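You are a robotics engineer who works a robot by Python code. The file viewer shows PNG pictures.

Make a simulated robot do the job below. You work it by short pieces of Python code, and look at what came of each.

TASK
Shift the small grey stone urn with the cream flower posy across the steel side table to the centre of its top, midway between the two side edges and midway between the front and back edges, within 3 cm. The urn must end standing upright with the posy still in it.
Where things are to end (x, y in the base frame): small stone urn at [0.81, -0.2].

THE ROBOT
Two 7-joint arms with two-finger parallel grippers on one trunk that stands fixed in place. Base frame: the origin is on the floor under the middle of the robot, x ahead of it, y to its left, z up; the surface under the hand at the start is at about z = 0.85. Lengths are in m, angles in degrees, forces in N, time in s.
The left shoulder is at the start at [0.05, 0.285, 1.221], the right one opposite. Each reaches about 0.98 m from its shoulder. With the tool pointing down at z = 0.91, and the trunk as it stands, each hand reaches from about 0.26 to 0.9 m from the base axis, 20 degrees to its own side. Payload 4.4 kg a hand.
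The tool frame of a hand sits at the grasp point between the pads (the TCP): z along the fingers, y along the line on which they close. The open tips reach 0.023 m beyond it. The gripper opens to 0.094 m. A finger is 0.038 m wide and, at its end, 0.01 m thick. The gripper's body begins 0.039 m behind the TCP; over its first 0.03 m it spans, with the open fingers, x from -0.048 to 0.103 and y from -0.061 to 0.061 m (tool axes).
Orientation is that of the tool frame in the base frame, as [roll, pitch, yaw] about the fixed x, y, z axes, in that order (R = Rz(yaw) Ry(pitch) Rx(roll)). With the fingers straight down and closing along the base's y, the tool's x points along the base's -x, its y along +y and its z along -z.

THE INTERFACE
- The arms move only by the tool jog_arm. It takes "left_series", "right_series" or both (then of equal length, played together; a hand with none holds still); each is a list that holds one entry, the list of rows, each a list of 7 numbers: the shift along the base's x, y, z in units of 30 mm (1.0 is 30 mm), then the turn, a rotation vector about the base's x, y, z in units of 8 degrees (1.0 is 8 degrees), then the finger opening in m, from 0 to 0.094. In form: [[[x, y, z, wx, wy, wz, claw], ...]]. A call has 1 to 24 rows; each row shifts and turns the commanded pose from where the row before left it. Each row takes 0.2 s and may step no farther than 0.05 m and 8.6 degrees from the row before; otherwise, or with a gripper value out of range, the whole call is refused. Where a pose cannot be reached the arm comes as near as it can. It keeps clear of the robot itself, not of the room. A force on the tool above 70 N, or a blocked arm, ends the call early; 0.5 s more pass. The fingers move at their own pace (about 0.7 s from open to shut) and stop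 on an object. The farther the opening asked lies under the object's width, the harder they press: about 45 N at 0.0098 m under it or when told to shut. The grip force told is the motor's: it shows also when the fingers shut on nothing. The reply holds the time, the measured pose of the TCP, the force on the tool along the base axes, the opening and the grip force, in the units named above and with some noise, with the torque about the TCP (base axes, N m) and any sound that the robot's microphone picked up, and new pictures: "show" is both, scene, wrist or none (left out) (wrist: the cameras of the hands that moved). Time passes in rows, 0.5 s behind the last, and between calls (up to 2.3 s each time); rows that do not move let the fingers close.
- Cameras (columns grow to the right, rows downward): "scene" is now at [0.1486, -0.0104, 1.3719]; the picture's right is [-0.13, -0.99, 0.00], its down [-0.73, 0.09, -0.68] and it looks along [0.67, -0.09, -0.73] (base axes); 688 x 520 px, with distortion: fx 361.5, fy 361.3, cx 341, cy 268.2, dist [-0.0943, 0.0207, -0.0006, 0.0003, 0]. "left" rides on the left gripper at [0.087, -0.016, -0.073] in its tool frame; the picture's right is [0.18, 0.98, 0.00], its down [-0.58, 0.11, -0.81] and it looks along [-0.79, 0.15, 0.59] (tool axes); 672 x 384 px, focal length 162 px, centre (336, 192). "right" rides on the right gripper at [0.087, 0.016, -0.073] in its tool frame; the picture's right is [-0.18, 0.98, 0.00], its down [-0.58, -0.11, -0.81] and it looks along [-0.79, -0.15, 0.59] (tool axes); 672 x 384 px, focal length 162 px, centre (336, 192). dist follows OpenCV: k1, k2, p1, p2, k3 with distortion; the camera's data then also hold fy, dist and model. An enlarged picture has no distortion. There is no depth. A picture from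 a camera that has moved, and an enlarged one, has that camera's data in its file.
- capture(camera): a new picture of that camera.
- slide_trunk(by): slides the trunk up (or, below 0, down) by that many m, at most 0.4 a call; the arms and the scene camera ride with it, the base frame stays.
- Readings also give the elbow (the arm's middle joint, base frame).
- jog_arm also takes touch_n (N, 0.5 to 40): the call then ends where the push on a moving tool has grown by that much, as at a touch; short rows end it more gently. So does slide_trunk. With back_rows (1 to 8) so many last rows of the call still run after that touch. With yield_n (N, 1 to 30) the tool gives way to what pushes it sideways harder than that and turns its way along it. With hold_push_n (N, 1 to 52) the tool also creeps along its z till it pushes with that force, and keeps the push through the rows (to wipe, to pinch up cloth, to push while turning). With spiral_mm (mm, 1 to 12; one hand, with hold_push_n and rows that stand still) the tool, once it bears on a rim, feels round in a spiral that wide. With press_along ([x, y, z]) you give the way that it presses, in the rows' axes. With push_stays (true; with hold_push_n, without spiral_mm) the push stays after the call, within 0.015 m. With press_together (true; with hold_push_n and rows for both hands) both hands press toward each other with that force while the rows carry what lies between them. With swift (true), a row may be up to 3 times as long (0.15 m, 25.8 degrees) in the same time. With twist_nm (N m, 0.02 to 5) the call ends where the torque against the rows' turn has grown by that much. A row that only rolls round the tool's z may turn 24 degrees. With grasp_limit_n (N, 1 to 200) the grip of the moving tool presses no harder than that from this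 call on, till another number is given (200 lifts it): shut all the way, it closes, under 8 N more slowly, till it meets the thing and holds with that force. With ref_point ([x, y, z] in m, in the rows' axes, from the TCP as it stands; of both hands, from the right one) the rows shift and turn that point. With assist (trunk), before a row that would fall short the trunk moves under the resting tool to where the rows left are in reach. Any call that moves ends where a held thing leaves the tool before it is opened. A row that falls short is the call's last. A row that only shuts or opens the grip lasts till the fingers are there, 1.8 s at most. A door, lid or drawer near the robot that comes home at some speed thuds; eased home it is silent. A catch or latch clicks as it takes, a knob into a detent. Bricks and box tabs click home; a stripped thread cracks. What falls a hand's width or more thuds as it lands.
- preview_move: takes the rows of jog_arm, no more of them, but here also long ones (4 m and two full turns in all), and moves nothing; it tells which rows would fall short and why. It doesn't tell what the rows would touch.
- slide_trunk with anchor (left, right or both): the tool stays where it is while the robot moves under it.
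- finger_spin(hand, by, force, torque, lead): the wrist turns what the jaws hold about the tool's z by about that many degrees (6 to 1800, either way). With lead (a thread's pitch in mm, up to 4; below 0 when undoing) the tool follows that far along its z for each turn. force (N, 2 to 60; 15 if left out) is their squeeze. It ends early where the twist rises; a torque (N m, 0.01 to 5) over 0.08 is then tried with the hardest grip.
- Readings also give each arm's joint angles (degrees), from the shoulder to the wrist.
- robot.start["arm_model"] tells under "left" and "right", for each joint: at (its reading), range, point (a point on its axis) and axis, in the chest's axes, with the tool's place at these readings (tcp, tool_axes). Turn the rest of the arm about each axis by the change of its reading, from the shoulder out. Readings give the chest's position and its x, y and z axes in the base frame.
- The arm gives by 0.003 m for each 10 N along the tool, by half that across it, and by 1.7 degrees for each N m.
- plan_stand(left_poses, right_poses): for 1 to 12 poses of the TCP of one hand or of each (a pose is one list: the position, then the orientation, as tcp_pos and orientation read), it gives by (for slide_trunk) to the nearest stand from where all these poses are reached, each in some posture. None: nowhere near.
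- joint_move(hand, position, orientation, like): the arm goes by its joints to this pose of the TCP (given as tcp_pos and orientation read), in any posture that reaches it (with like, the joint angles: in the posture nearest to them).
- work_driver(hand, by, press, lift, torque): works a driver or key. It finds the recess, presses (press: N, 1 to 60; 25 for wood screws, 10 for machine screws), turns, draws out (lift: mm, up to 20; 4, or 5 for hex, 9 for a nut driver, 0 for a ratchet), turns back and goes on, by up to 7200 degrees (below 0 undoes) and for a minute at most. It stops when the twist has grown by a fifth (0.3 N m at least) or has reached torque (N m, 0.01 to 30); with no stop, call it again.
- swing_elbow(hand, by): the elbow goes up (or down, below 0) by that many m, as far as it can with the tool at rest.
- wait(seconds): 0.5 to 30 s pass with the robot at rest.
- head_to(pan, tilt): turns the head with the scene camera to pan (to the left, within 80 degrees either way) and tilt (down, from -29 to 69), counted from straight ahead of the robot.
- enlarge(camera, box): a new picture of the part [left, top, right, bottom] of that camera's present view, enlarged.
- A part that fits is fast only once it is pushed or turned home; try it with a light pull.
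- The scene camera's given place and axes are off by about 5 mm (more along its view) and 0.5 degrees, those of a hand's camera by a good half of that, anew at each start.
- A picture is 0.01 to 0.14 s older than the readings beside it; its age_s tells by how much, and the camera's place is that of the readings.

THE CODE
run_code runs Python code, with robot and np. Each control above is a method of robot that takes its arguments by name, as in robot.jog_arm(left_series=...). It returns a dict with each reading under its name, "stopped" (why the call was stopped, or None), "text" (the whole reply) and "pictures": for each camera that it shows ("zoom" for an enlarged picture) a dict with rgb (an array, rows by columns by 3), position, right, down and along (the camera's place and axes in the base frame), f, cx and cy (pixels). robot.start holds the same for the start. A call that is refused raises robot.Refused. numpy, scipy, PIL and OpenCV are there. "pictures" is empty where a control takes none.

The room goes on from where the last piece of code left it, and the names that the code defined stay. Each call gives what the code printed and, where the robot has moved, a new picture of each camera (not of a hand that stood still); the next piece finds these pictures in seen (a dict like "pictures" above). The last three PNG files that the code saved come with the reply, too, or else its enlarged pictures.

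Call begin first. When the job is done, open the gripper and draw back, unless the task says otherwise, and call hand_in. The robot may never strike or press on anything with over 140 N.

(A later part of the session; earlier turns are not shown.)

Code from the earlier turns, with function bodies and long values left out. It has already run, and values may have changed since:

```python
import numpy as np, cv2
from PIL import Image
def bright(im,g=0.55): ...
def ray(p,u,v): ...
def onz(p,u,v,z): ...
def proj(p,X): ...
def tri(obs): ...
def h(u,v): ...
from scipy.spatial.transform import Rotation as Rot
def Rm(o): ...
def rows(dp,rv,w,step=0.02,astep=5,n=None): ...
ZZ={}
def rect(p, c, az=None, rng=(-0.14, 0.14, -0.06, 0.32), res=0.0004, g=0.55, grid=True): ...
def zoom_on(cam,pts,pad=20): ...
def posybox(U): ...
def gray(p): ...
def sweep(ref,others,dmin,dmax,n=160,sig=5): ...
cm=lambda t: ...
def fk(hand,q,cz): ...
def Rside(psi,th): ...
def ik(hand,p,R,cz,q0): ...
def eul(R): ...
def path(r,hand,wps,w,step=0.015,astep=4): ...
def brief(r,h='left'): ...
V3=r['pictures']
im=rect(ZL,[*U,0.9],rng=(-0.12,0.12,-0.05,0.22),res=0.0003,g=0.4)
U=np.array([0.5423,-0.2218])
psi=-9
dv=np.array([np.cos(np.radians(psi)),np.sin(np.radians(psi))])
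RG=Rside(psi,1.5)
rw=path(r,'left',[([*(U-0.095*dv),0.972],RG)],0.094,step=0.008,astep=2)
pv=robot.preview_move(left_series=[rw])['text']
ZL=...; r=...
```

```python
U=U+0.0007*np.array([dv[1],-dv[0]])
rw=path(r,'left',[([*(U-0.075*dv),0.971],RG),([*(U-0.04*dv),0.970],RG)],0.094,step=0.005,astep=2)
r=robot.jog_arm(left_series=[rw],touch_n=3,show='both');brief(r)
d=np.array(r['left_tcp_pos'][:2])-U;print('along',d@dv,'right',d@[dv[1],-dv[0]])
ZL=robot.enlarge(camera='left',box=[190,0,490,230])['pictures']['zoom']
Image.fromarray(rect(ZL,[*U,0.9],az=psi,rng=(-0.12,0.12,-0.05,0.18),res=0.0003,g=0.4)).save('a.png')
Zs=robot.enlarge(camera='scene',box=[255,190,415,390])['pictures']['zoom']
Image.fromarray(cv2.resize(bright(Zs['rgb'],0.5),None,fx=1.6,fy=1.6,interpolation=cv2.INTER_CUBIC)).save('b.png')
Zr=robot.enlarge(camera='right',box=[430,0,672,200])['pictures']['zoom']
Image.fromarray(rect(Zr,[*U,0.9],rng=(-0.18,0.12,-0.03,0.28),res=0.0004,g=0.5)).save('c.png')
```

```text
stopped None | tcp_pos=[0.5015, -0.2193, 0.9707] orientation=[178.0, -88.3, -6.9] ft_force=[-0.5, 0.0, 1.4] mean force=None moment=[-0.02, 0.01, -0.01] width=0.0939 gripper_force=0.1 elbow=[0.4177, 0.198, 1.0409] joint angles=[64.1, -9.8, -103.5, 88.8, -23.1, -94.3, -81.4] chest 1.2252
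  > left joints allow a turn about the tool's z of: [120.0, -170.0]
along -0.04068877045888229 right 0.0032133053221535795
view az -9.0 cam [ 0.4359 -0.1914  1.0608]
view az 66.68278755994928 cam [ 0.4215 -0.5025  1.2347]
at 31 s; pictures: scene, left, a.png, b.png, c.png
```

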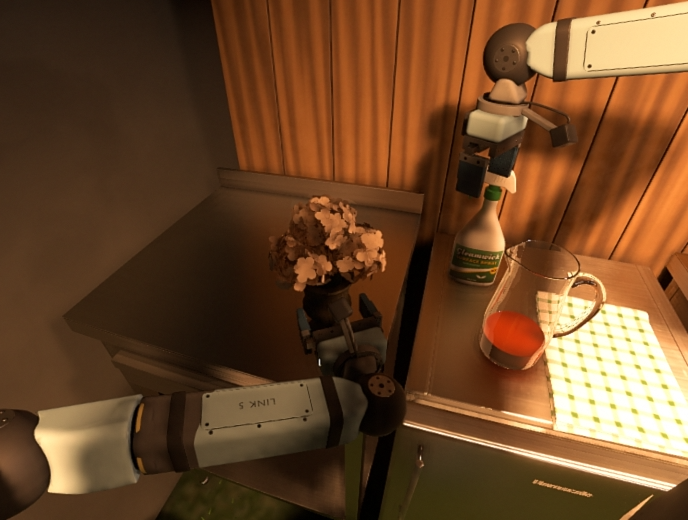

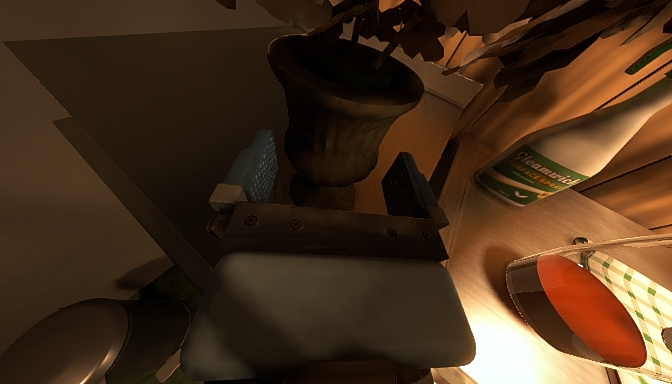

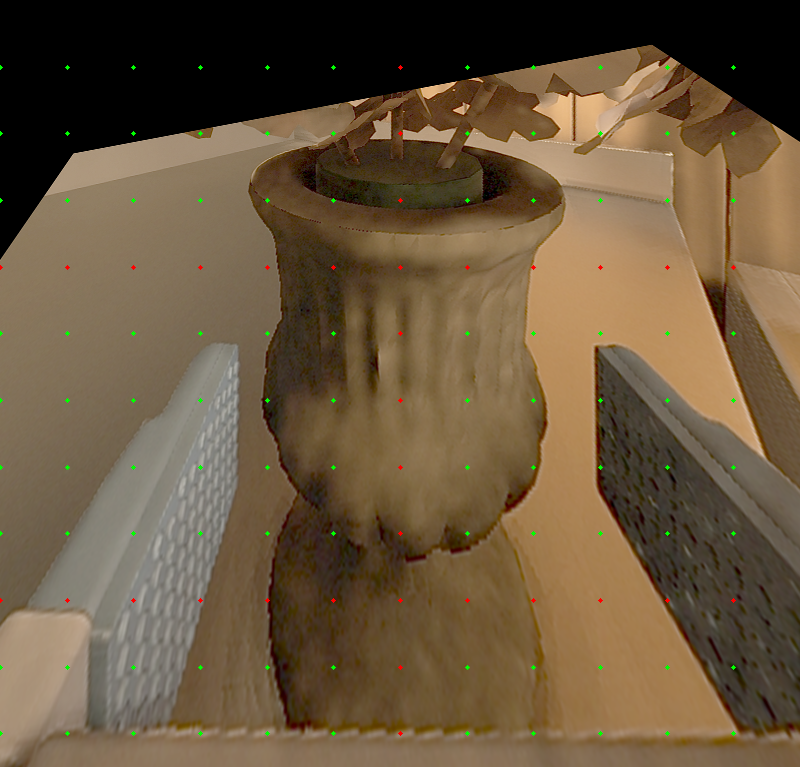

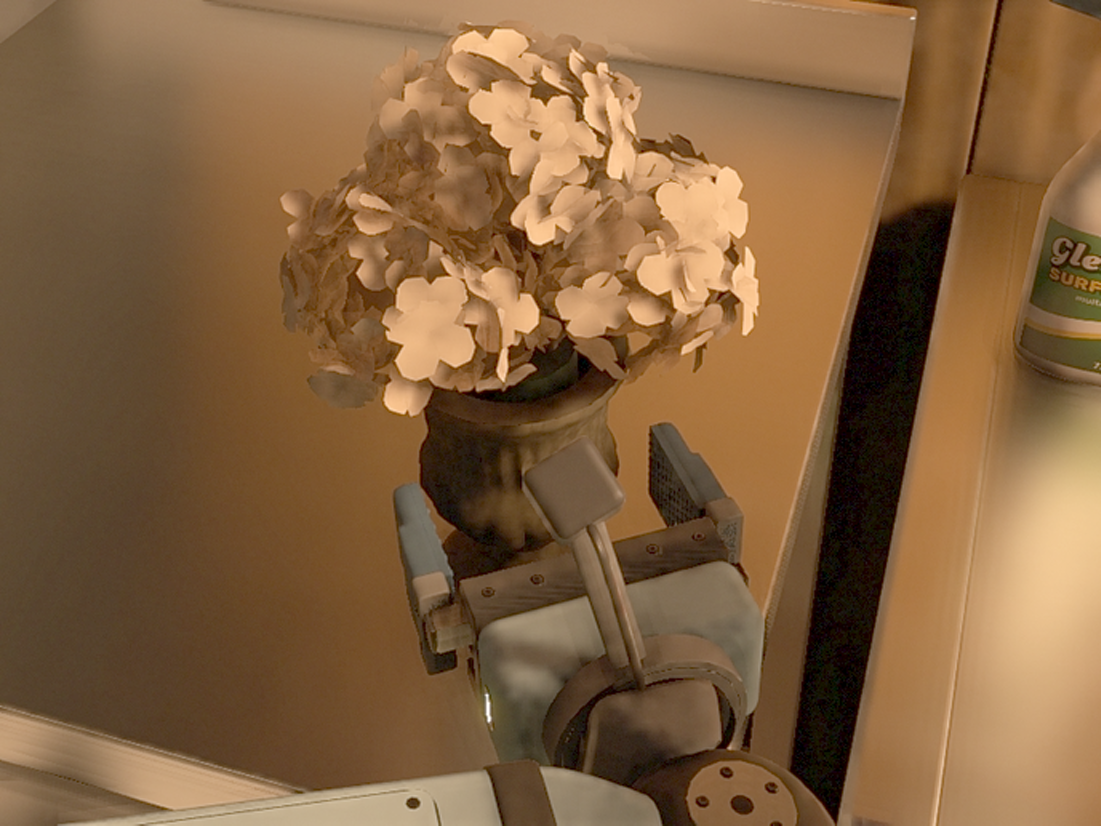

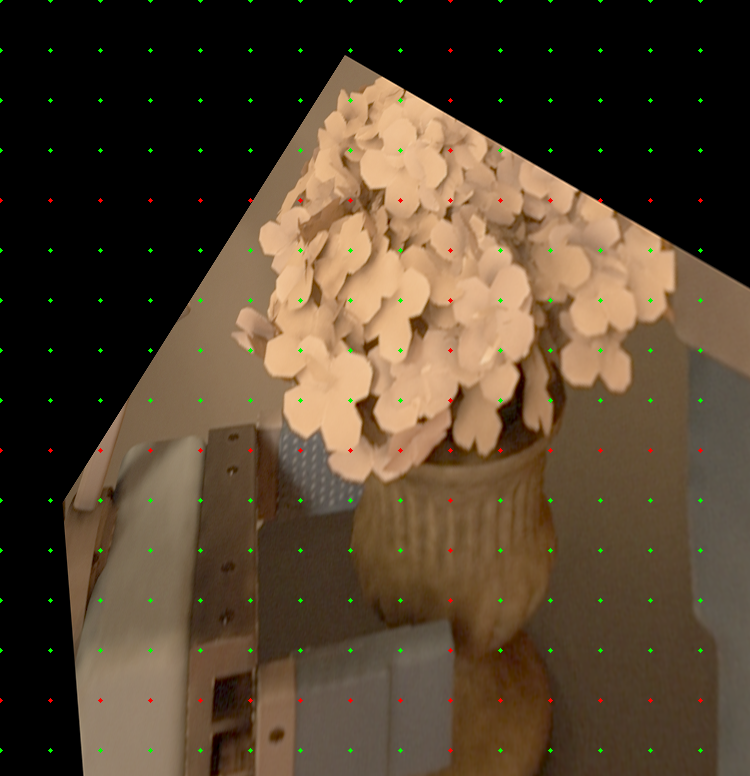

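```python
rt=np.array([dv[1],-dv[0]])
def rel(r):
    d=np.array(r['left_tcp_pos'][:2])-U;print('along %.4f right %.4f z %.4f'%(d@dv,d@rt,r['left_tcp_pos'][2]));return d@dv,d@rt
rw=rows([*(0.006*dv-0.003*rt),0],[0,0,0],0.094,n=3)+rows([*(0.008*dv),0],[0,0,0],0.094,n=3)+rows([0,0,0],[0,0,0],0.094,n=2)
r=robot.jog_arm(left_series=[rw],touch_n=3,show='none');brief(r);a,b=rel(r)
if not r['stopped'] and abs(b)<0.0025:
    rw=rows([*((-0.010-a)*dv-0.5*b*rt),0],[0,0,0],0.094,n=6)+rows([0,0,0],[0,0,0],0.094,n=2)
    r=robot.jog_arm(left_series=[rw],touch_n=3,show='both');brief(r);rel(r)
ZL=robot.enlarge(camera='left',box=[170,0,510,250])['pictures']['zoom']
Image.fromarray(rect(ZL,[*U,0.9],az=psi,rng=(-0.12,0.12,-0.05,0.18),res=0.0003,g=0.4)).save('a.png')
Zs=robot.enlarge(camera='scene',box=[255,190,415,390])['pictures']['zoom']
Image.fromarray(cv2.resize(bright(Zs['rgb'],0.5),None,fx=1.6,fy=1.6,interpolation=cv2.INTER_CUBIC)).save('b.png')
Zr=robot.enlarge(camera='right',box=[430,0,672,200])['pictures']['zoom']
Image.fromarray(rect(Zr,[*U,0.9],rng=(-0.18,0.12,-0.03,0.28),res=0.0004,g=0.5)).save('c.png')
```

```text
stopped None | tcp_pos=[0.5158, -0.2171, 0.9714] orientation=[177.8, -88.2, -6.7] ft_force=[-0.6, 0.7, -0.8] mean force=[-0.16, -0.43, -0.04] moment=[0.0, 0.0, 0.02] width=0.0939 gripper_force=0.0 elbow=[0.418, 0.1992, 1.0425] joint angles=[64.6, -9.3, -102.9, 87.7, -22.8, -92.5, -81.1] chest 1.2252
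  > left joints allow a turn about the tool's z of: [120.0, -170.0]
along -0.0269 right -0.0012 z 0.9714
stopped None | tcp_pos=[0.5342, -0.2203, 0.9695] orientation=[177.8, -88.3, -6.8] ft_force=[-0.8, 0.6, -0.2] mean force=[0.28, 0.38, -0.17] moment=[0.0, 0.02, 0.0] width=0.0939 gripper_force=0.1 elbow=[0.4197, 0.1959, 1.0495] joint angles=[64.8, -9.6, -102.4, 85.2, -22.5, -90.2, -80.7] chest 1.2252
  > left joints allow a turn about the tool's z of: [120.0, -170.0]
along -0.0082 right -0.0009 z 0.9695
view az -9.0 cam [ 0.4669 -0.1935  1.0602]
view az 66.66553355024156 cam [ 0.4214 -0.5025  1.2347]
at 35 s; pictures: scene, left, a.png, b.png, c.png
```

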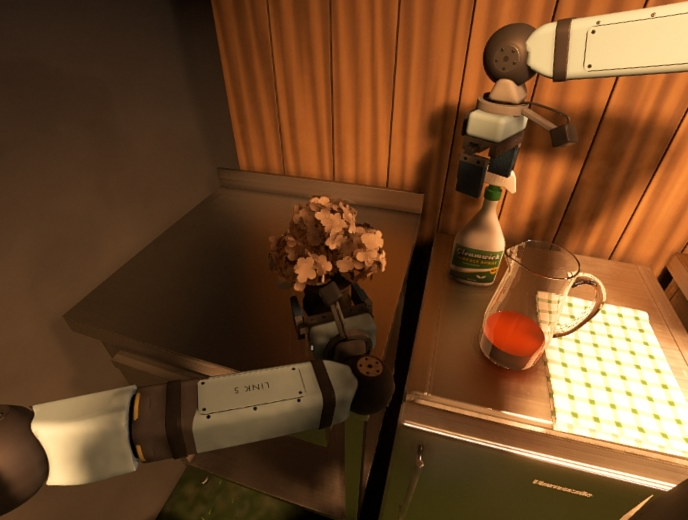

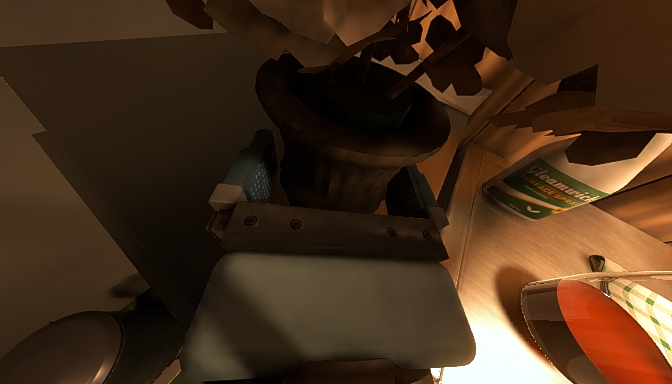

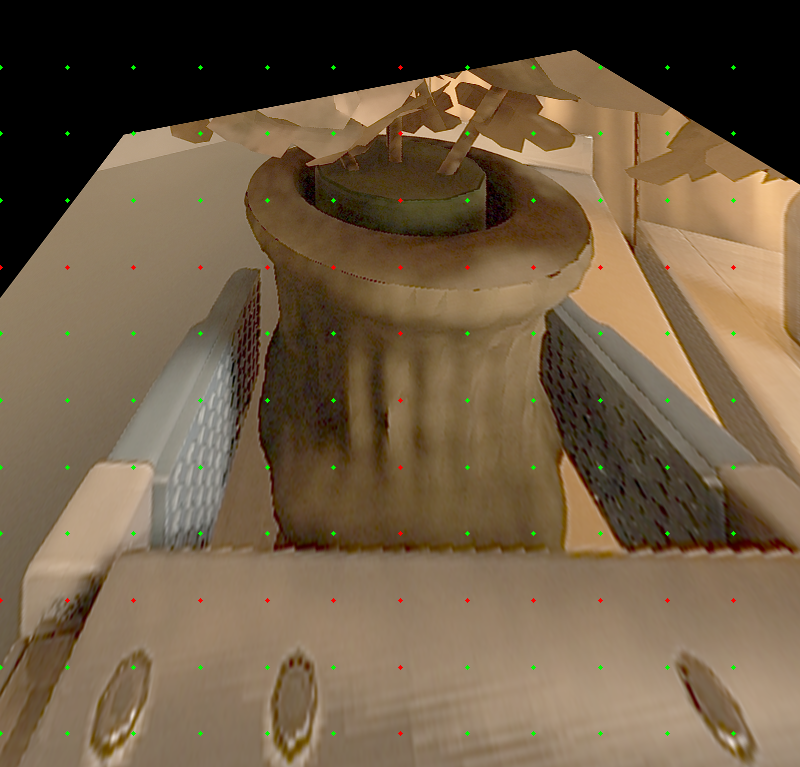

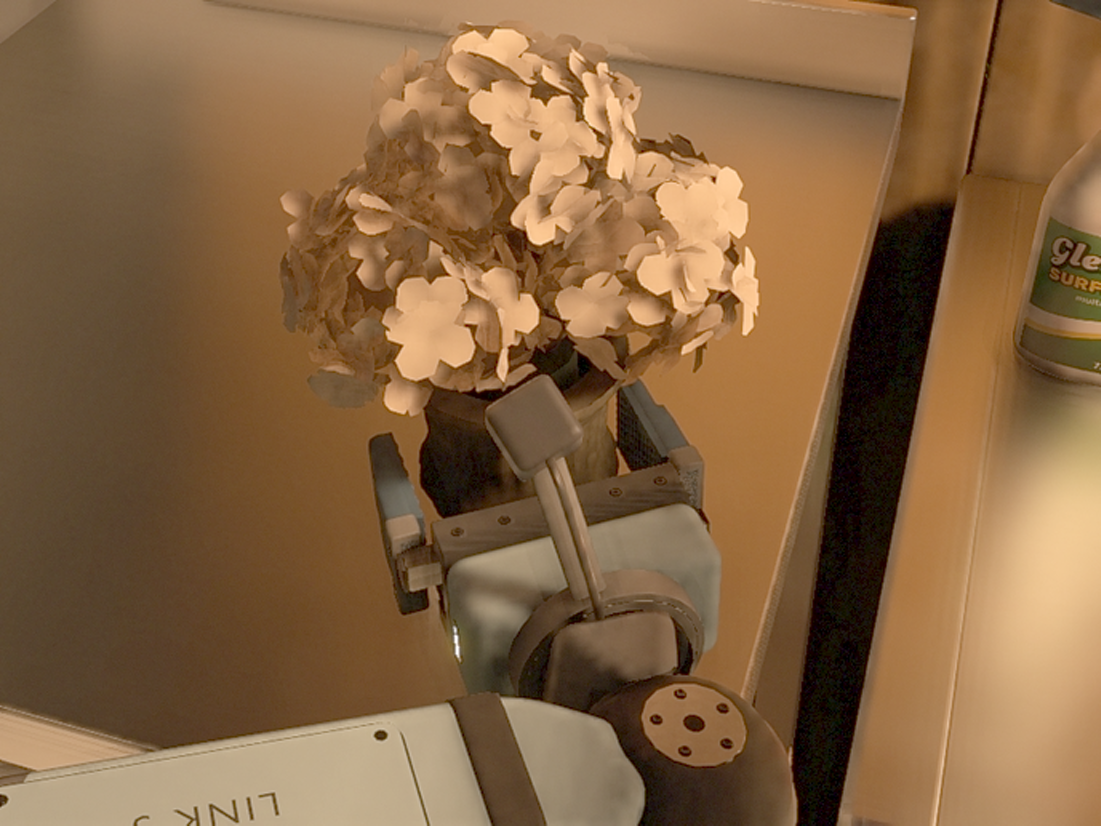

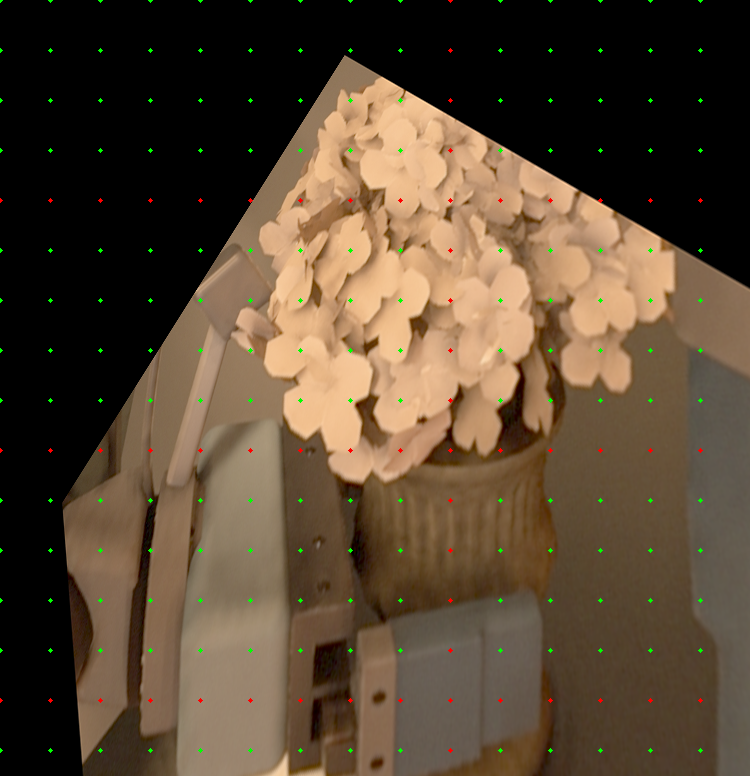

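```python
r=robot.jog_arm(left_series=[rows([0,0,0],[0,0,0],0.084,n=3)],grasp_limit_n=35,show='none');brief(r)
r=robot.jog_arm(left_series=[rows([0,0,0],[0,0,0],0.06,n=7)],show='wrist');brief(r);rel(r)
G0=r;Gpic=r['pictures']['left']
if 0.07<r['left_width']<0.085:
    r=robot.jog_arm(left_series=[rows([0,0,0.008],[0,0,0],0.06,n=4)+rows([0,0,0.014],[0,0,0],0.06,n=4)+rows([0,0,0],[0,0,0],0.06,n=4)],show='both');brief(r);rel(r)
    Image.fromarray(np.vstack([bright(Gpic['rgb'],0.45),bright(r['pictures']['left']['rgb'],0.45)])).save('a.png')
    Zr=robot.enlarge(camera='right',box=[430,0,672,250])['pictures']['zoom']
    Image.fromarray(rect(Zr,[*U,0.9],rng=(-0.18,0.12,-0.06,0.30),res=0.0004,g=0.5)).save('c.png')
```

```text
stopped None | tcp_pos=[0.5342, -0.2202, 0.9693] orientation=[178.0, -88.3, -6.9] ft_force=[0.5, 0.2, 0.0] mean force=[0.03, 0.06, -0.02] moment=[0.03, -0.02, 0.01] width=0.0843 gripper_force=0.1 elbow=[0.4197, 0.1959, 1.0495] joint angles=[64.8, -9.6, -102.4, 85.2, -22.5, -90.2, -80.7] chest 1.2252
  > left joints allow a turn about the tool's z of: [120.0, -170.0]
stopped None | tcp_pos=[0.5342, -0.2202, 0.9694] orientation=[177.9, -88.2, -6.8] ft_force=[-0.3, 0.2, -0.7] mean force=[-0.06, 0.18, 0.17] moment=[-0.03, -0.03, 0.01] width=0.0838 gripper_force=28.2 elbow=[0.4197, 0.1959, 1.0495] joint angles=[64.8, -9.6, -102.4, 85.2, -22.5, -90.2, -80.7] chest 1.2252
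  > left joints allow a turn about the tool's z of: [120.0, -170.0]
along -0.0083 right -0.0010 z 0.9694
stopped None | tcp_pos=[0.5329, -0.2182, 0.9911] orientation=[177.2, -88.1, -6.3] ft_force=[0.4, -0.1, 0.9] mean force=[0.04, -0.02, 0.12] moment=[0.05, -0.01, 0.09] width=0.0871 gripper_force=21.1 elbow=[0.4232, 0.1968, 1.0572] joint angles=[66.1, -9.3, -100.9, 87.0, -21.5, -91.0, -82.5] chest 1.2252
  > left joints allow a turn about the tool's z of: [120.0, -160.0]
along -0.0098 right -0.0028 z 0.9911
view az 66.69500068066647 cam [ 0.4217 -0.5022  1.2347]
at 40 s; pictures: scene, left, a.png, c.png
```

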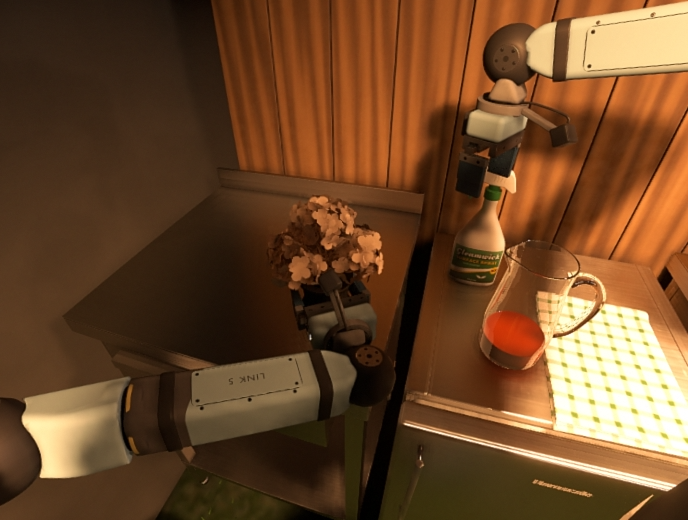

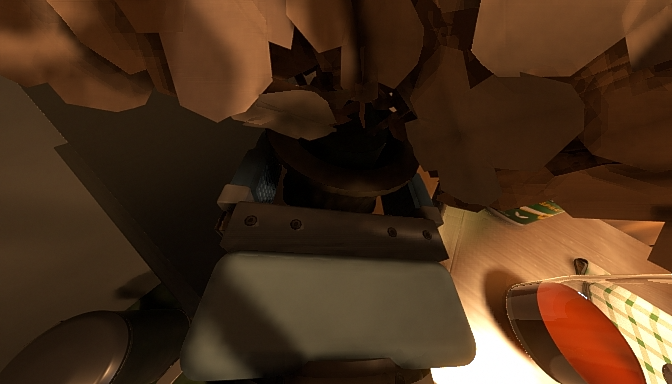

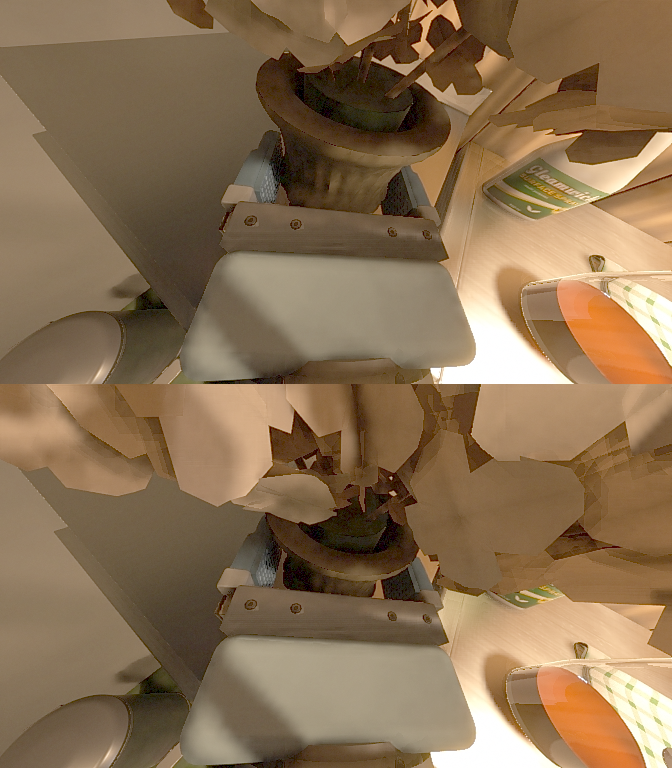

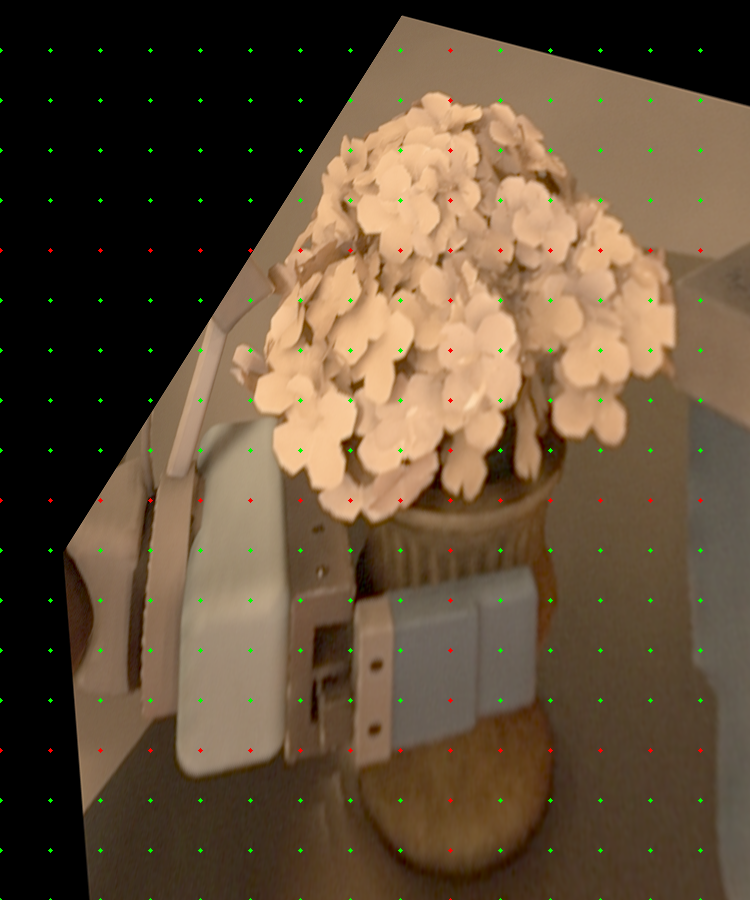

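```python
for i in range(4):
    r=robot.wait(seconds=0.6);print(r['left_tcp_pos'],r['left_ft_force'],r['left_mean force'],r['left_moment'],r['left_width'],r['left_gripper_force'])
Zs2=robot.enlarge(camera='scene',box=[255,190,415,390])['pictures']['zoom']
Image.fromarray(np.hstack([bright(Zs['rgb'],0.5),bright(Zs2['rgb'],0.5)])).save('b.png')
Zr2=robot.enlarge(camera='right',box=[430,0,672,250])['pictures']['zoom']
Image.fromarray(np.hstack([rect(p,[*U,0.9],rng=(-0.14,0.12,-0.07,0.28),res=0.0004,g=0.5) for p in (ZZ['right'],Zr2)])).save('c.png')
```

```text
[0.5328, -0.2183, 0.9911] [0.5, 0.4, 0.7] [0.49, 0.04, 0.24] [-0.01, -0.01, 0.0] 0.087 30.9
[0.5328, -0.2183, 0.9911] [0.1, 0.2, -0.2] [-0.17, 0.28, 0.23] [0.0, 0.01, 0.0] 0.087 30.7
[0.5329, -0.2183, 0.9911] [0.0, 0.1, 1.3] [-0.19, 0.11, 0.29] [-0.02, 0.03, 0.0] 0.087 30.7
[0.5329, -0.2183, 0.9911] [-0.3, 0.5, 1.3] [-0.13, -0.11, 0.19] [0.01, 0.02, -0.02] 0.087 31.1
view az 66.52629021018748 cam [ 0.4212 -0.5011  1.2338]
view az 66.7098773885669 cam [ 0.4217 -0.5024  1.2347]
at 43 s; pictures: scene, b.png, c.png
```

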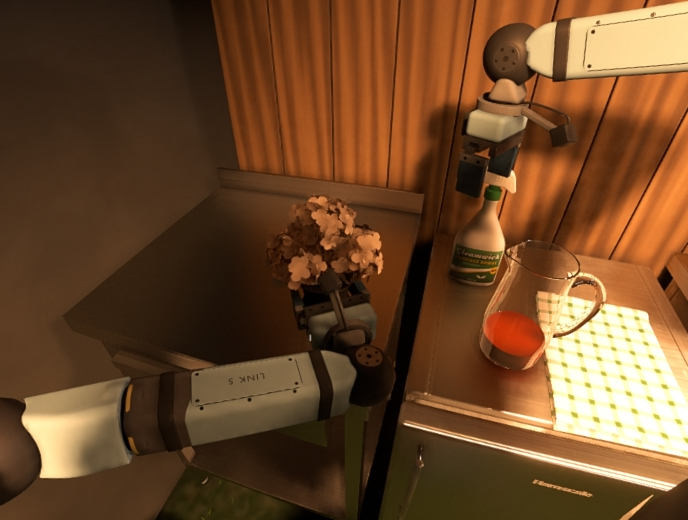

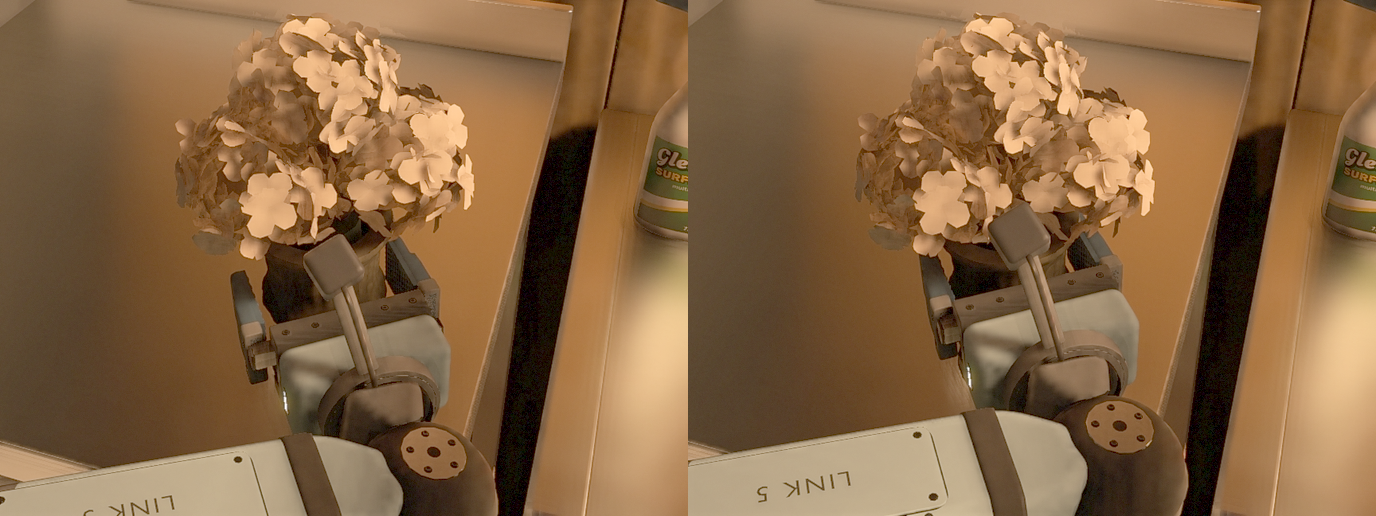

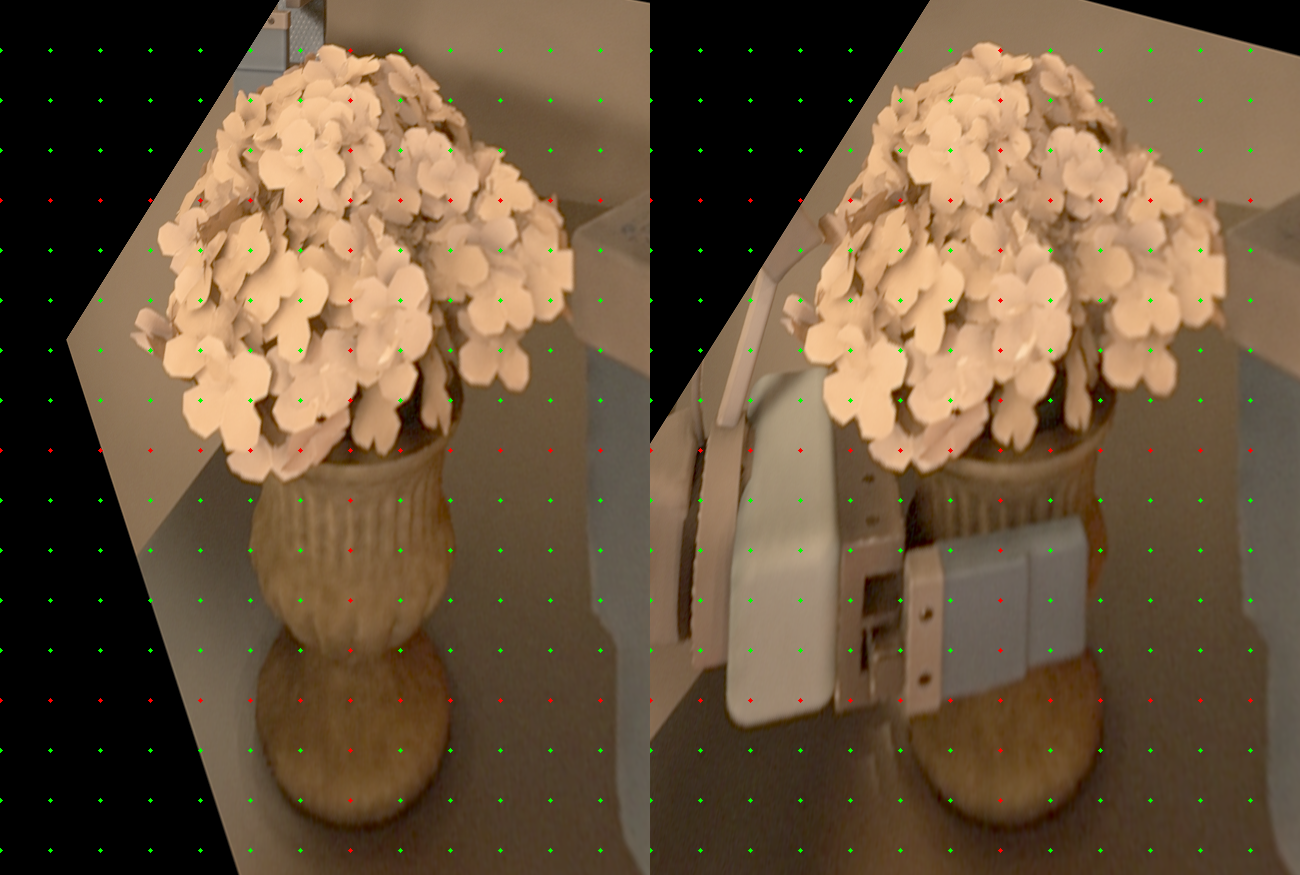

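```python
ZL=robot.enlarge(camera='left',box=[200,90,470,240])['pictures']['zoom']
Image.fromarray(cv2.resize(bright(ZL['rgb'],0.35),None,fx=1.6,fy=1.6,interpolation=cv2.INTER_CUBIC)).save('a.png')
r=robot.jog_arm(left_series=[rows([0,0,0],[0,0,0],0.094,n=5)],grasp_limit_n=200,show='none');brief(r)
r=robot.jog_arm(left_series=[rows([0,0,-0.024],[0,0,0],0.094,n=8)+rows([0,0,0],[0,0,0],0.094,n=3)],touch_n=3,show='both');brief(r);rel(r)
ZL=robot.enlarge(camera='left',box=[170,0,510,250])['pictures']['zoom']
Image.fromarray(rect(ZL,[*U,0.9],az=psi,rng=(-0.12,0.12,-0.05,0.18),res=0.0003,g=0.4)).save('b.png')
```

```text
stopped None | tcp_pos=[0.5328, -0.2183, 0.9911] orientation=[177.9, -88.2, -6.9] ft_force=[-0.4, -0.8, 0.9] mean force=[0.1, 0.09, 0.12] moment=[0.03, 0.02, 0.01] width=0.0942 gripper_force=0.0 elbow=[0.4232, 0.1968, 1.0572] joint angles=[66.1, -9.3, -100.9, 87.0, -21.5, -91.0, -82.5] chest 1.2252
  > left joints allow a turn about the tool's z of: [120.0, -160.0]
stopped None | tcp_pos=[0.5332, -0.2204, 0.9676] orientation=[177.5, -88.1, -6.4] ft_force=[0.7, -0.4, -0.4] mean force=[-0.13, -0.29, -0.22] moment=[0.0, 0.0, 0.0] width=0.0942 gripper_force=0.1 elbow=[0.4218, 0.1959, 1.0467] joint angles=[65.2, -9.8, -102.9, 85.1, -22.1, -90.5, -80.2] chest 1.224
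  > left joints allow a turn about the tool's z of: [120.0, -170.0]
along -0.0092 right -0.0007 z 0.9676
view az -9.0 cam [ 0.4658 -0.1931  1.0568]
at 46 s; pictures: scene, left, a.png, b.png
```

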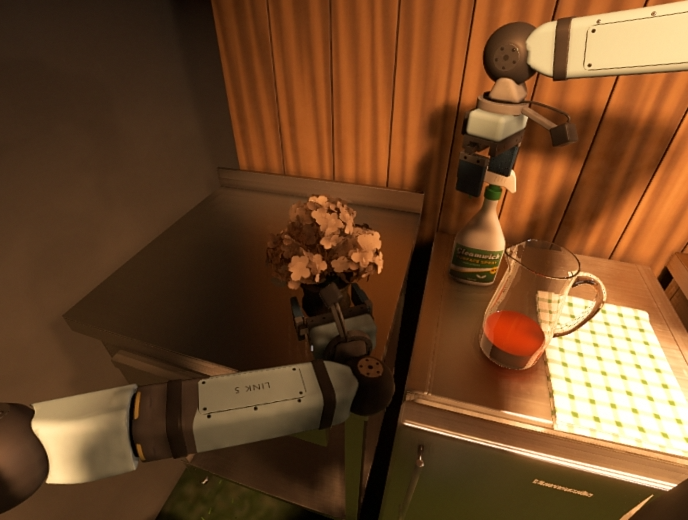

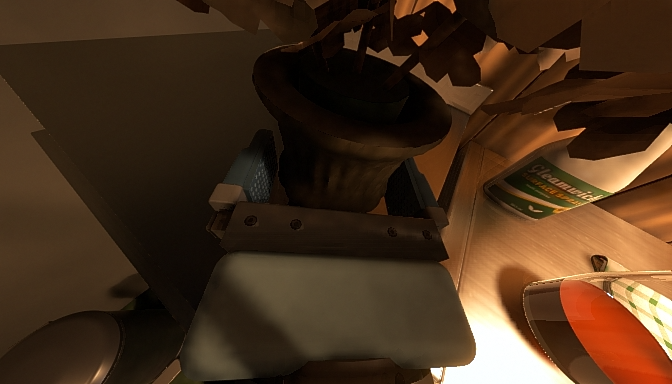

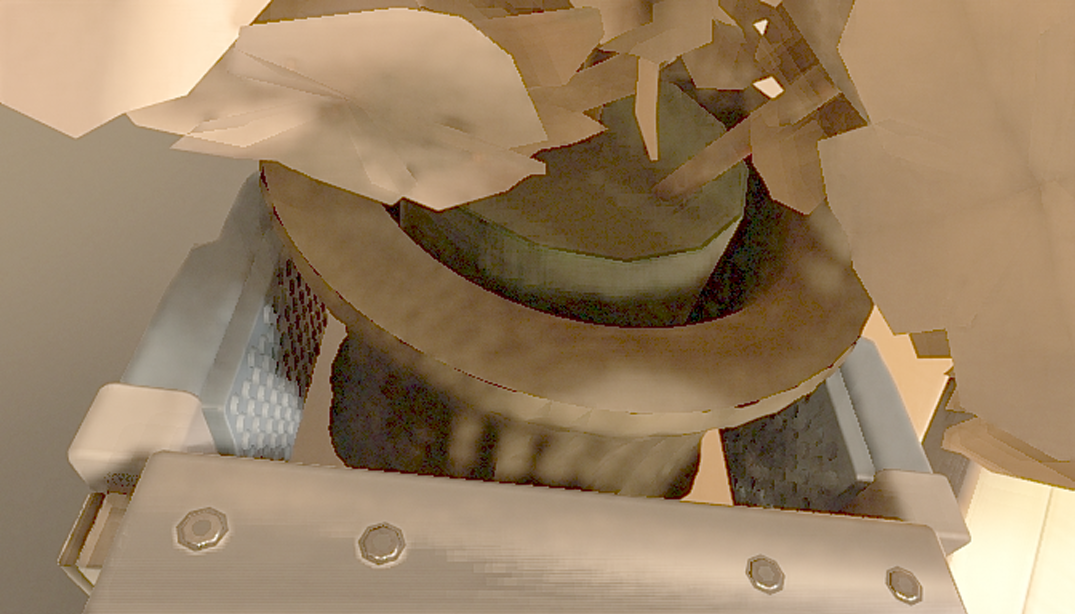

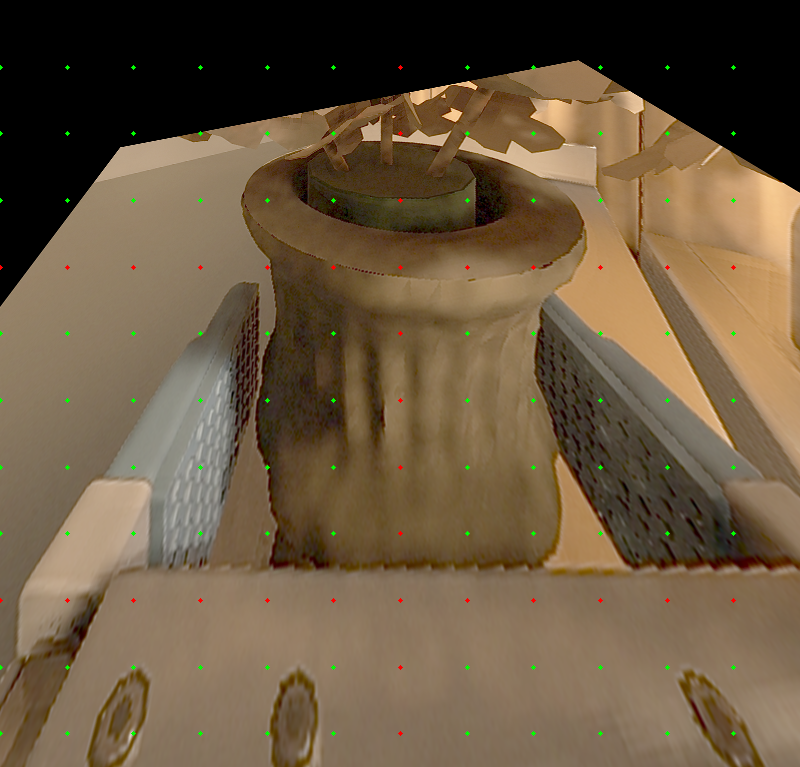

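```python
r=robot.jog_arm(left_series=[rows([0,0,0],[0,0,0],0.0,n=6)],show='wrist');brief(r);rel(r)
G0=r;Gpic=r['pictures']['left']
ZL=robot.enlarge(camera='left',box=[200,90,470,240])['pictures']['zoom']
Image.fromarray(cv2.resize(bright(ZL['rgb'],0.35),None,fx=1.6,fy=1.6,interpolation=cv2.INTER_CUBIC)).save('a.png')
r=robot.wait(seconds=1);brief(r)
```

```text
stopped None | tcp_pos=[0.5334, -0.2201, 0.9677] orientation=[171.5, -88.2, -0.3] ft_force=[-0.8, 0.3, 0.5] mean force=[0.34, 0.27, 0.22] moment=[-0.05, 0.11, -0.11] width=0.0832 gripper_force=45.2 elbow=[0.4218, 0.1959, 1.0467] joint angles=[65.1, -9.7, -102.9, 85.1, -22.2, -90.5, -80.0] chest 1.224
  > left joints allow a turn about the tool's z of: [120.0, -170.0]
along -0.0091 right -0.0010 z 0.9677
stopped None | tcp_pos=[0.5334, -0.2201, 0.9677] orientation=[171.6, -88.2, -0.4] ft_force=[-0.4, 0.4, -0.5] mean force=[0.32, 0.53, 0.26] moment=[-0.14, -0.07, 0.01] width=0.0832 gripper_force=45.2 elbow=[0.4218, 0.1959, 1.0467] joint angles=[65.1, -9.7, -102.9, 85.1, -22.2, -90.5, -80.0] chest 1.224
at 49 s; pictures: scene, left, a.png
```

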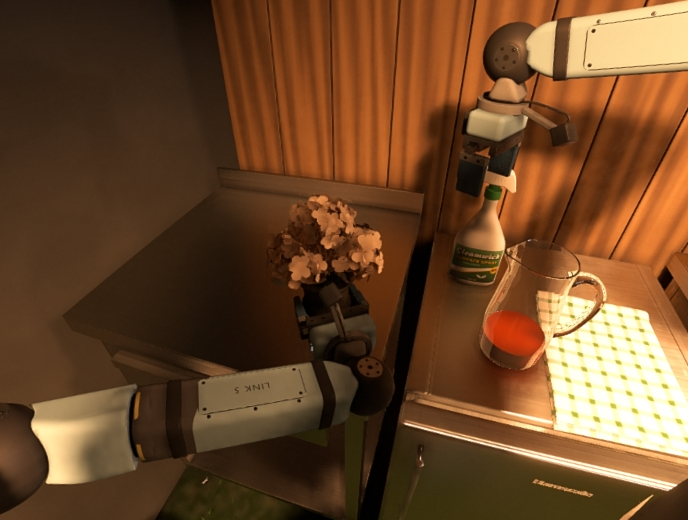

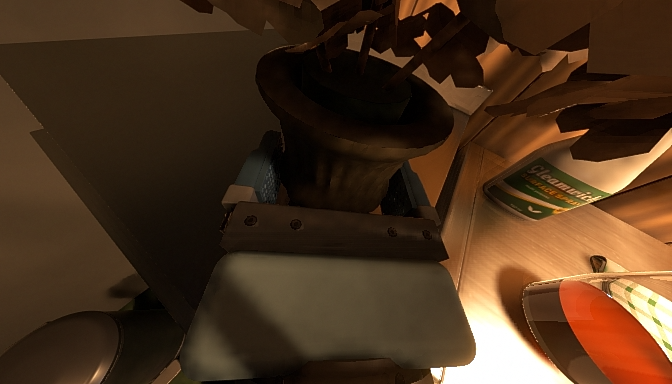

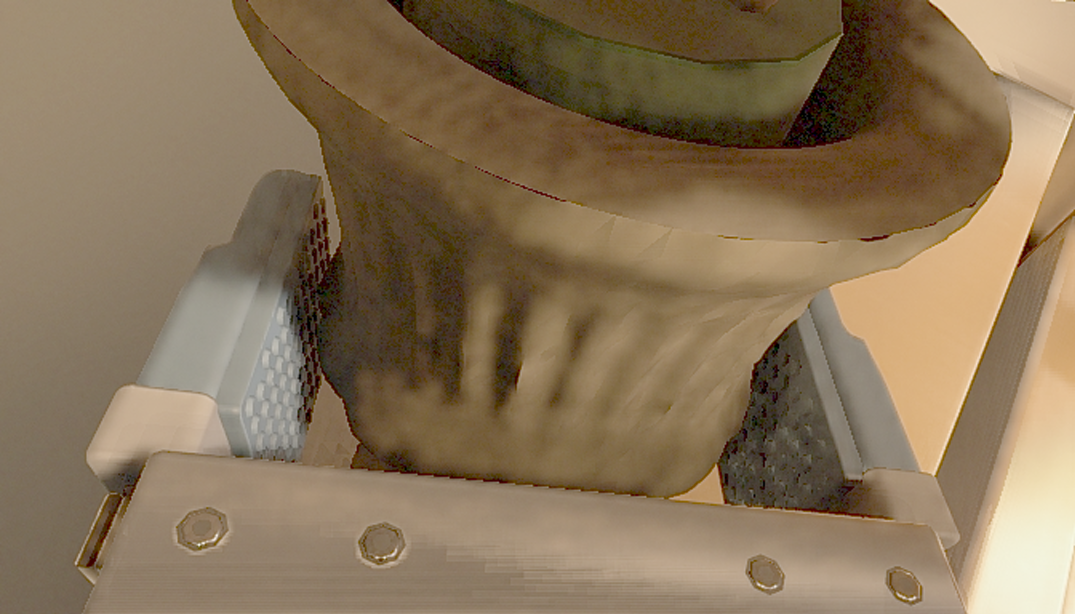

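```python
for i in range(3):
    r=robot.jog_arm(left_series=[rows([0,0,0.003],[0,0,0],0.0,n=2)+rows([0,0,0],[0,0,0],0.0,n=3)],show='wrist')
    print(r['stopped'],r['left_tcp_pos'],r['left_ft_force'],r['left_mean force'],r['left_moment'],r['left_width'],r['left_gripper_force'])
    if r['left_width']>0.0842: break
ZL2=robot.enlarge(camera='left',box=[200,90,470,240])['pictures']['zoom']
Image.fromarray(np.vstack([bright(ZL['rgb'],0.35),bright(ZL2['rgb'],0.35)])).save('a.png')
```

```text
None [0.5328, -0.2219, 0.9696] [0.1, 0.5, -6.6] [0.34, 0.12, -6.9] [0.02, 0.03, -0.01] 0.0832 45.3
None [0.5336, -0.22, 0.9743] [-0.1, 0.5, -7.6] [-0.18, -0.08, -7.43] [0.0, 0.08, -0.07] 0.0832 44.7
None [0.5329, -0.2228, 0.9769] [0.2, 1.2, -7.3] [-0.2, -0.06, -7.63] [0.02, 0.1, -0.01] 0.0832 44.7
at 52 s; pictures: scene, left, a.png
```

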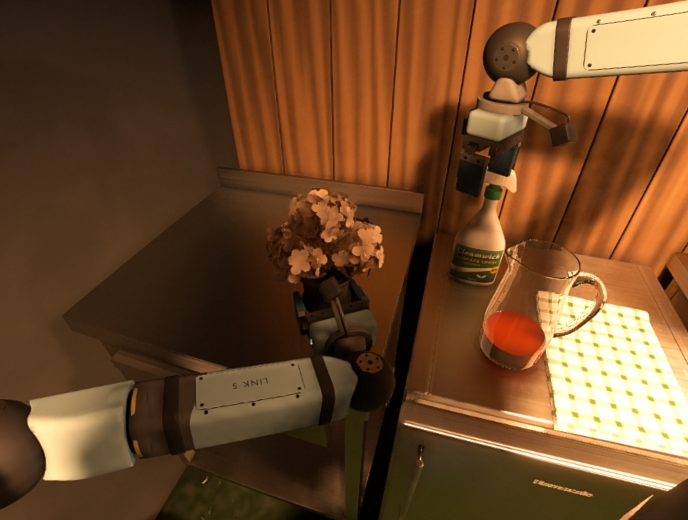

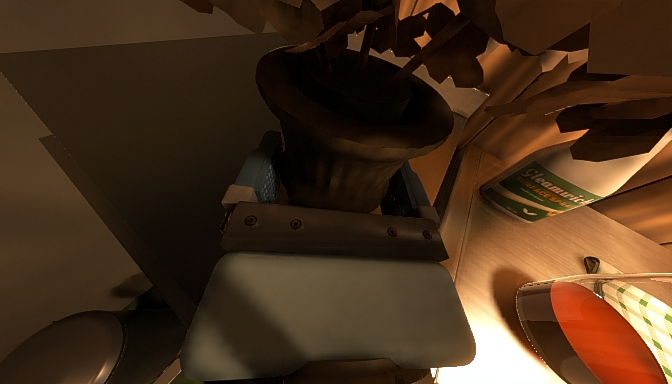

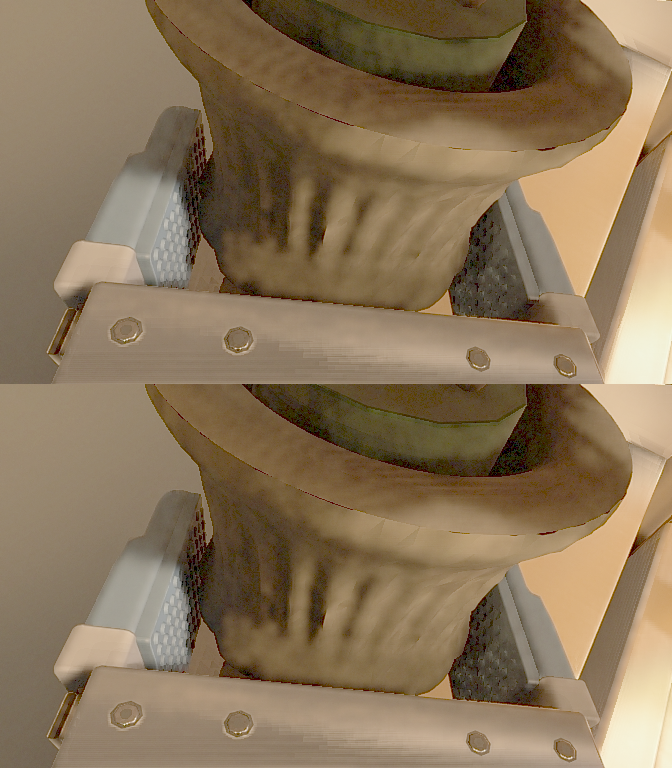

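```python
T=np.array([0.81,-0.201]);psi2=-20;dv2=np.array([np.cos(np.radians(psi2)),np.sin(np.radians(psi2))])
r=robot.jog_arm(left_series=[rows([0,0,0.011],[0,0,0],0.0,n=4)+rows([0,0,0],[0,0,0],0.0,n=2)],show='none');brief(r)
p0=np.array(r['left_tcp_pos']);D=np.r_[T-0.0105*dv2-p0[:2],0]
full=rows(D,[0,0,psi2-psi],0.0,n=20)+rows([0,0,-0.022],[0,0,0],0.0,n=2)
pv=robot.preview_move(left_series=[full])['text'];print(D,pv)
def ease(dp,rv,w,n):
    s=np.diff(0.5-0.5*np.cos(np.linspace(0,np.pi,n+1)))
    return [[*(np.array(dp)*k/0.03),*(np.array(rv)*k/8),w] for k in s]
if 'every row' in pv and r['left_mean force'][2]<-6:
    r=robot.jog_arm(left_series=[ease(D/2,[0,0,(psi2-psi)/2],0.0,18)+rows([0,0,0],[0,0,0],0.0,n=3)],show='both');brief(r)
```

```text
stopped None | tcp_pos=[0.5345, -0.2206, 0.9886] orientation=[-170.5, -88.7, -18.3] ft_force=[0.0, 0.3, -6.7] mean force=[-0.36, -0.24, -7.45] moment=[0.01, 0.07, 0.02] width=0.0832 gripper_force=44.3 elbow=[0.4278, 0.1961, 1.0572] joint angles=[66.5, -9.5, -101.7, 86.6, -21.4, -91.1, -81.9] chest 1.2255
  > left joints allow a turn about the tool's z of: [120.0, -160.0]
[0.2656 0.0232 0.    ] every row is in reach
stopped None | tcp_pos=[0.6662, -0.2094, 0.9895] orientation=[173.8, -88.5, -7.7] ft_force=[-0.3, 0.3, -8.4] mean force=[-0.14, -0.02, -7.62] moment=[0.04, 0.08, -0.01] width=0.0832 gripper_force=44.9 elbow=[0.4412, 0.2134, 1.0842] joint angles=[70.1, -7.0, -99.3, 72.1, -20.3, -68.8, -77.4] chest 1.227
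  > left joints allow a turn about the tool's z of: [130.0, -170.0]
at 59 s; pictures: scene, left
```

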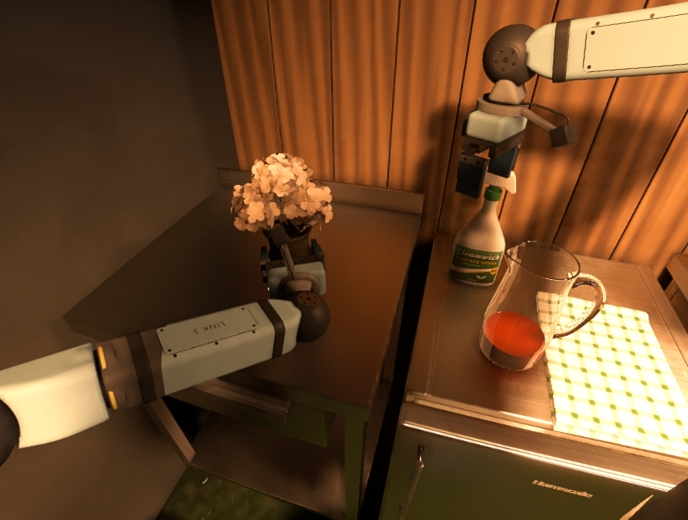

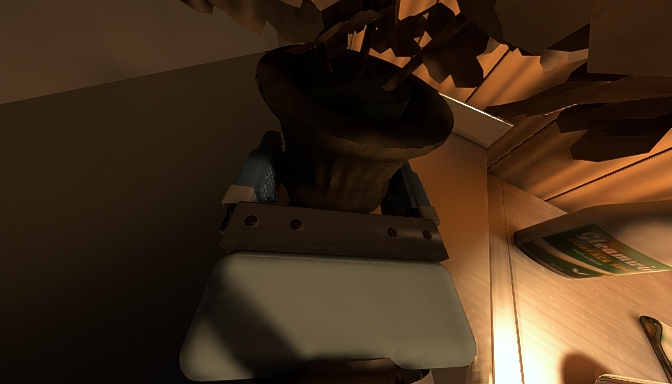

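```python
p0=np.array(r['left_tcp_pos']);D2=np.r_[T-0.0105*dv2-p0[:2],0]
r=robot.jog_arm(left_series=[ease(D2,[0,0,(psi2-psi)/2],0.0,18)+rows([0,0,0],[0,0,0],0.0,n=3)],show='both');brief(r)
print(Rm(r['left_orientation']).as_matrix(),Rm(G0['left_orientation']).as_matrix())
Zs=zoom_on('scene',[[*T,0.88],[*T,1.19],[T[0]-0.2,T[1]+0.2,0.9],[T[0]+0.1,T[1]-0.2,0.9]],5)
Image.fromarray(bright(Zs['rgb'],0.55)).save('a.png')
```

```text
stopped None | tcp_pos=[0.8017, -0.1952, 0.9874] orientation=[178.1, -88.3, -17.7] ft_force=[-0.4, 0.1, -7.2] mean force=[-0.24, -0.31, -7.25] moment=[0.0, 0.05, 0.02] width=0.0832 gripper_force=44.9 elbow=[0.4396, 0.1835, 1.1014] joint angles=[72.6, -11.4, -98.5, 46.1, -24.2, -42.0, -68.8] chest 1.2249
  > left joints allow a turn about the tool's z of: [130.0, -170.0]
[[ 0.0283 -0.3354  0.9416]
 [-0.009  -0.9421 -0.3353]
 [ 0.9996  0.001  -0.0296]] [[ 0.0314 -0.1529  0.9877]
 [-0.0002 -0.9882 -0.153 ]
 [ 0.9995  0.0046 -0.0311]]
at 63 s; pictures: scene, left, a.png
```

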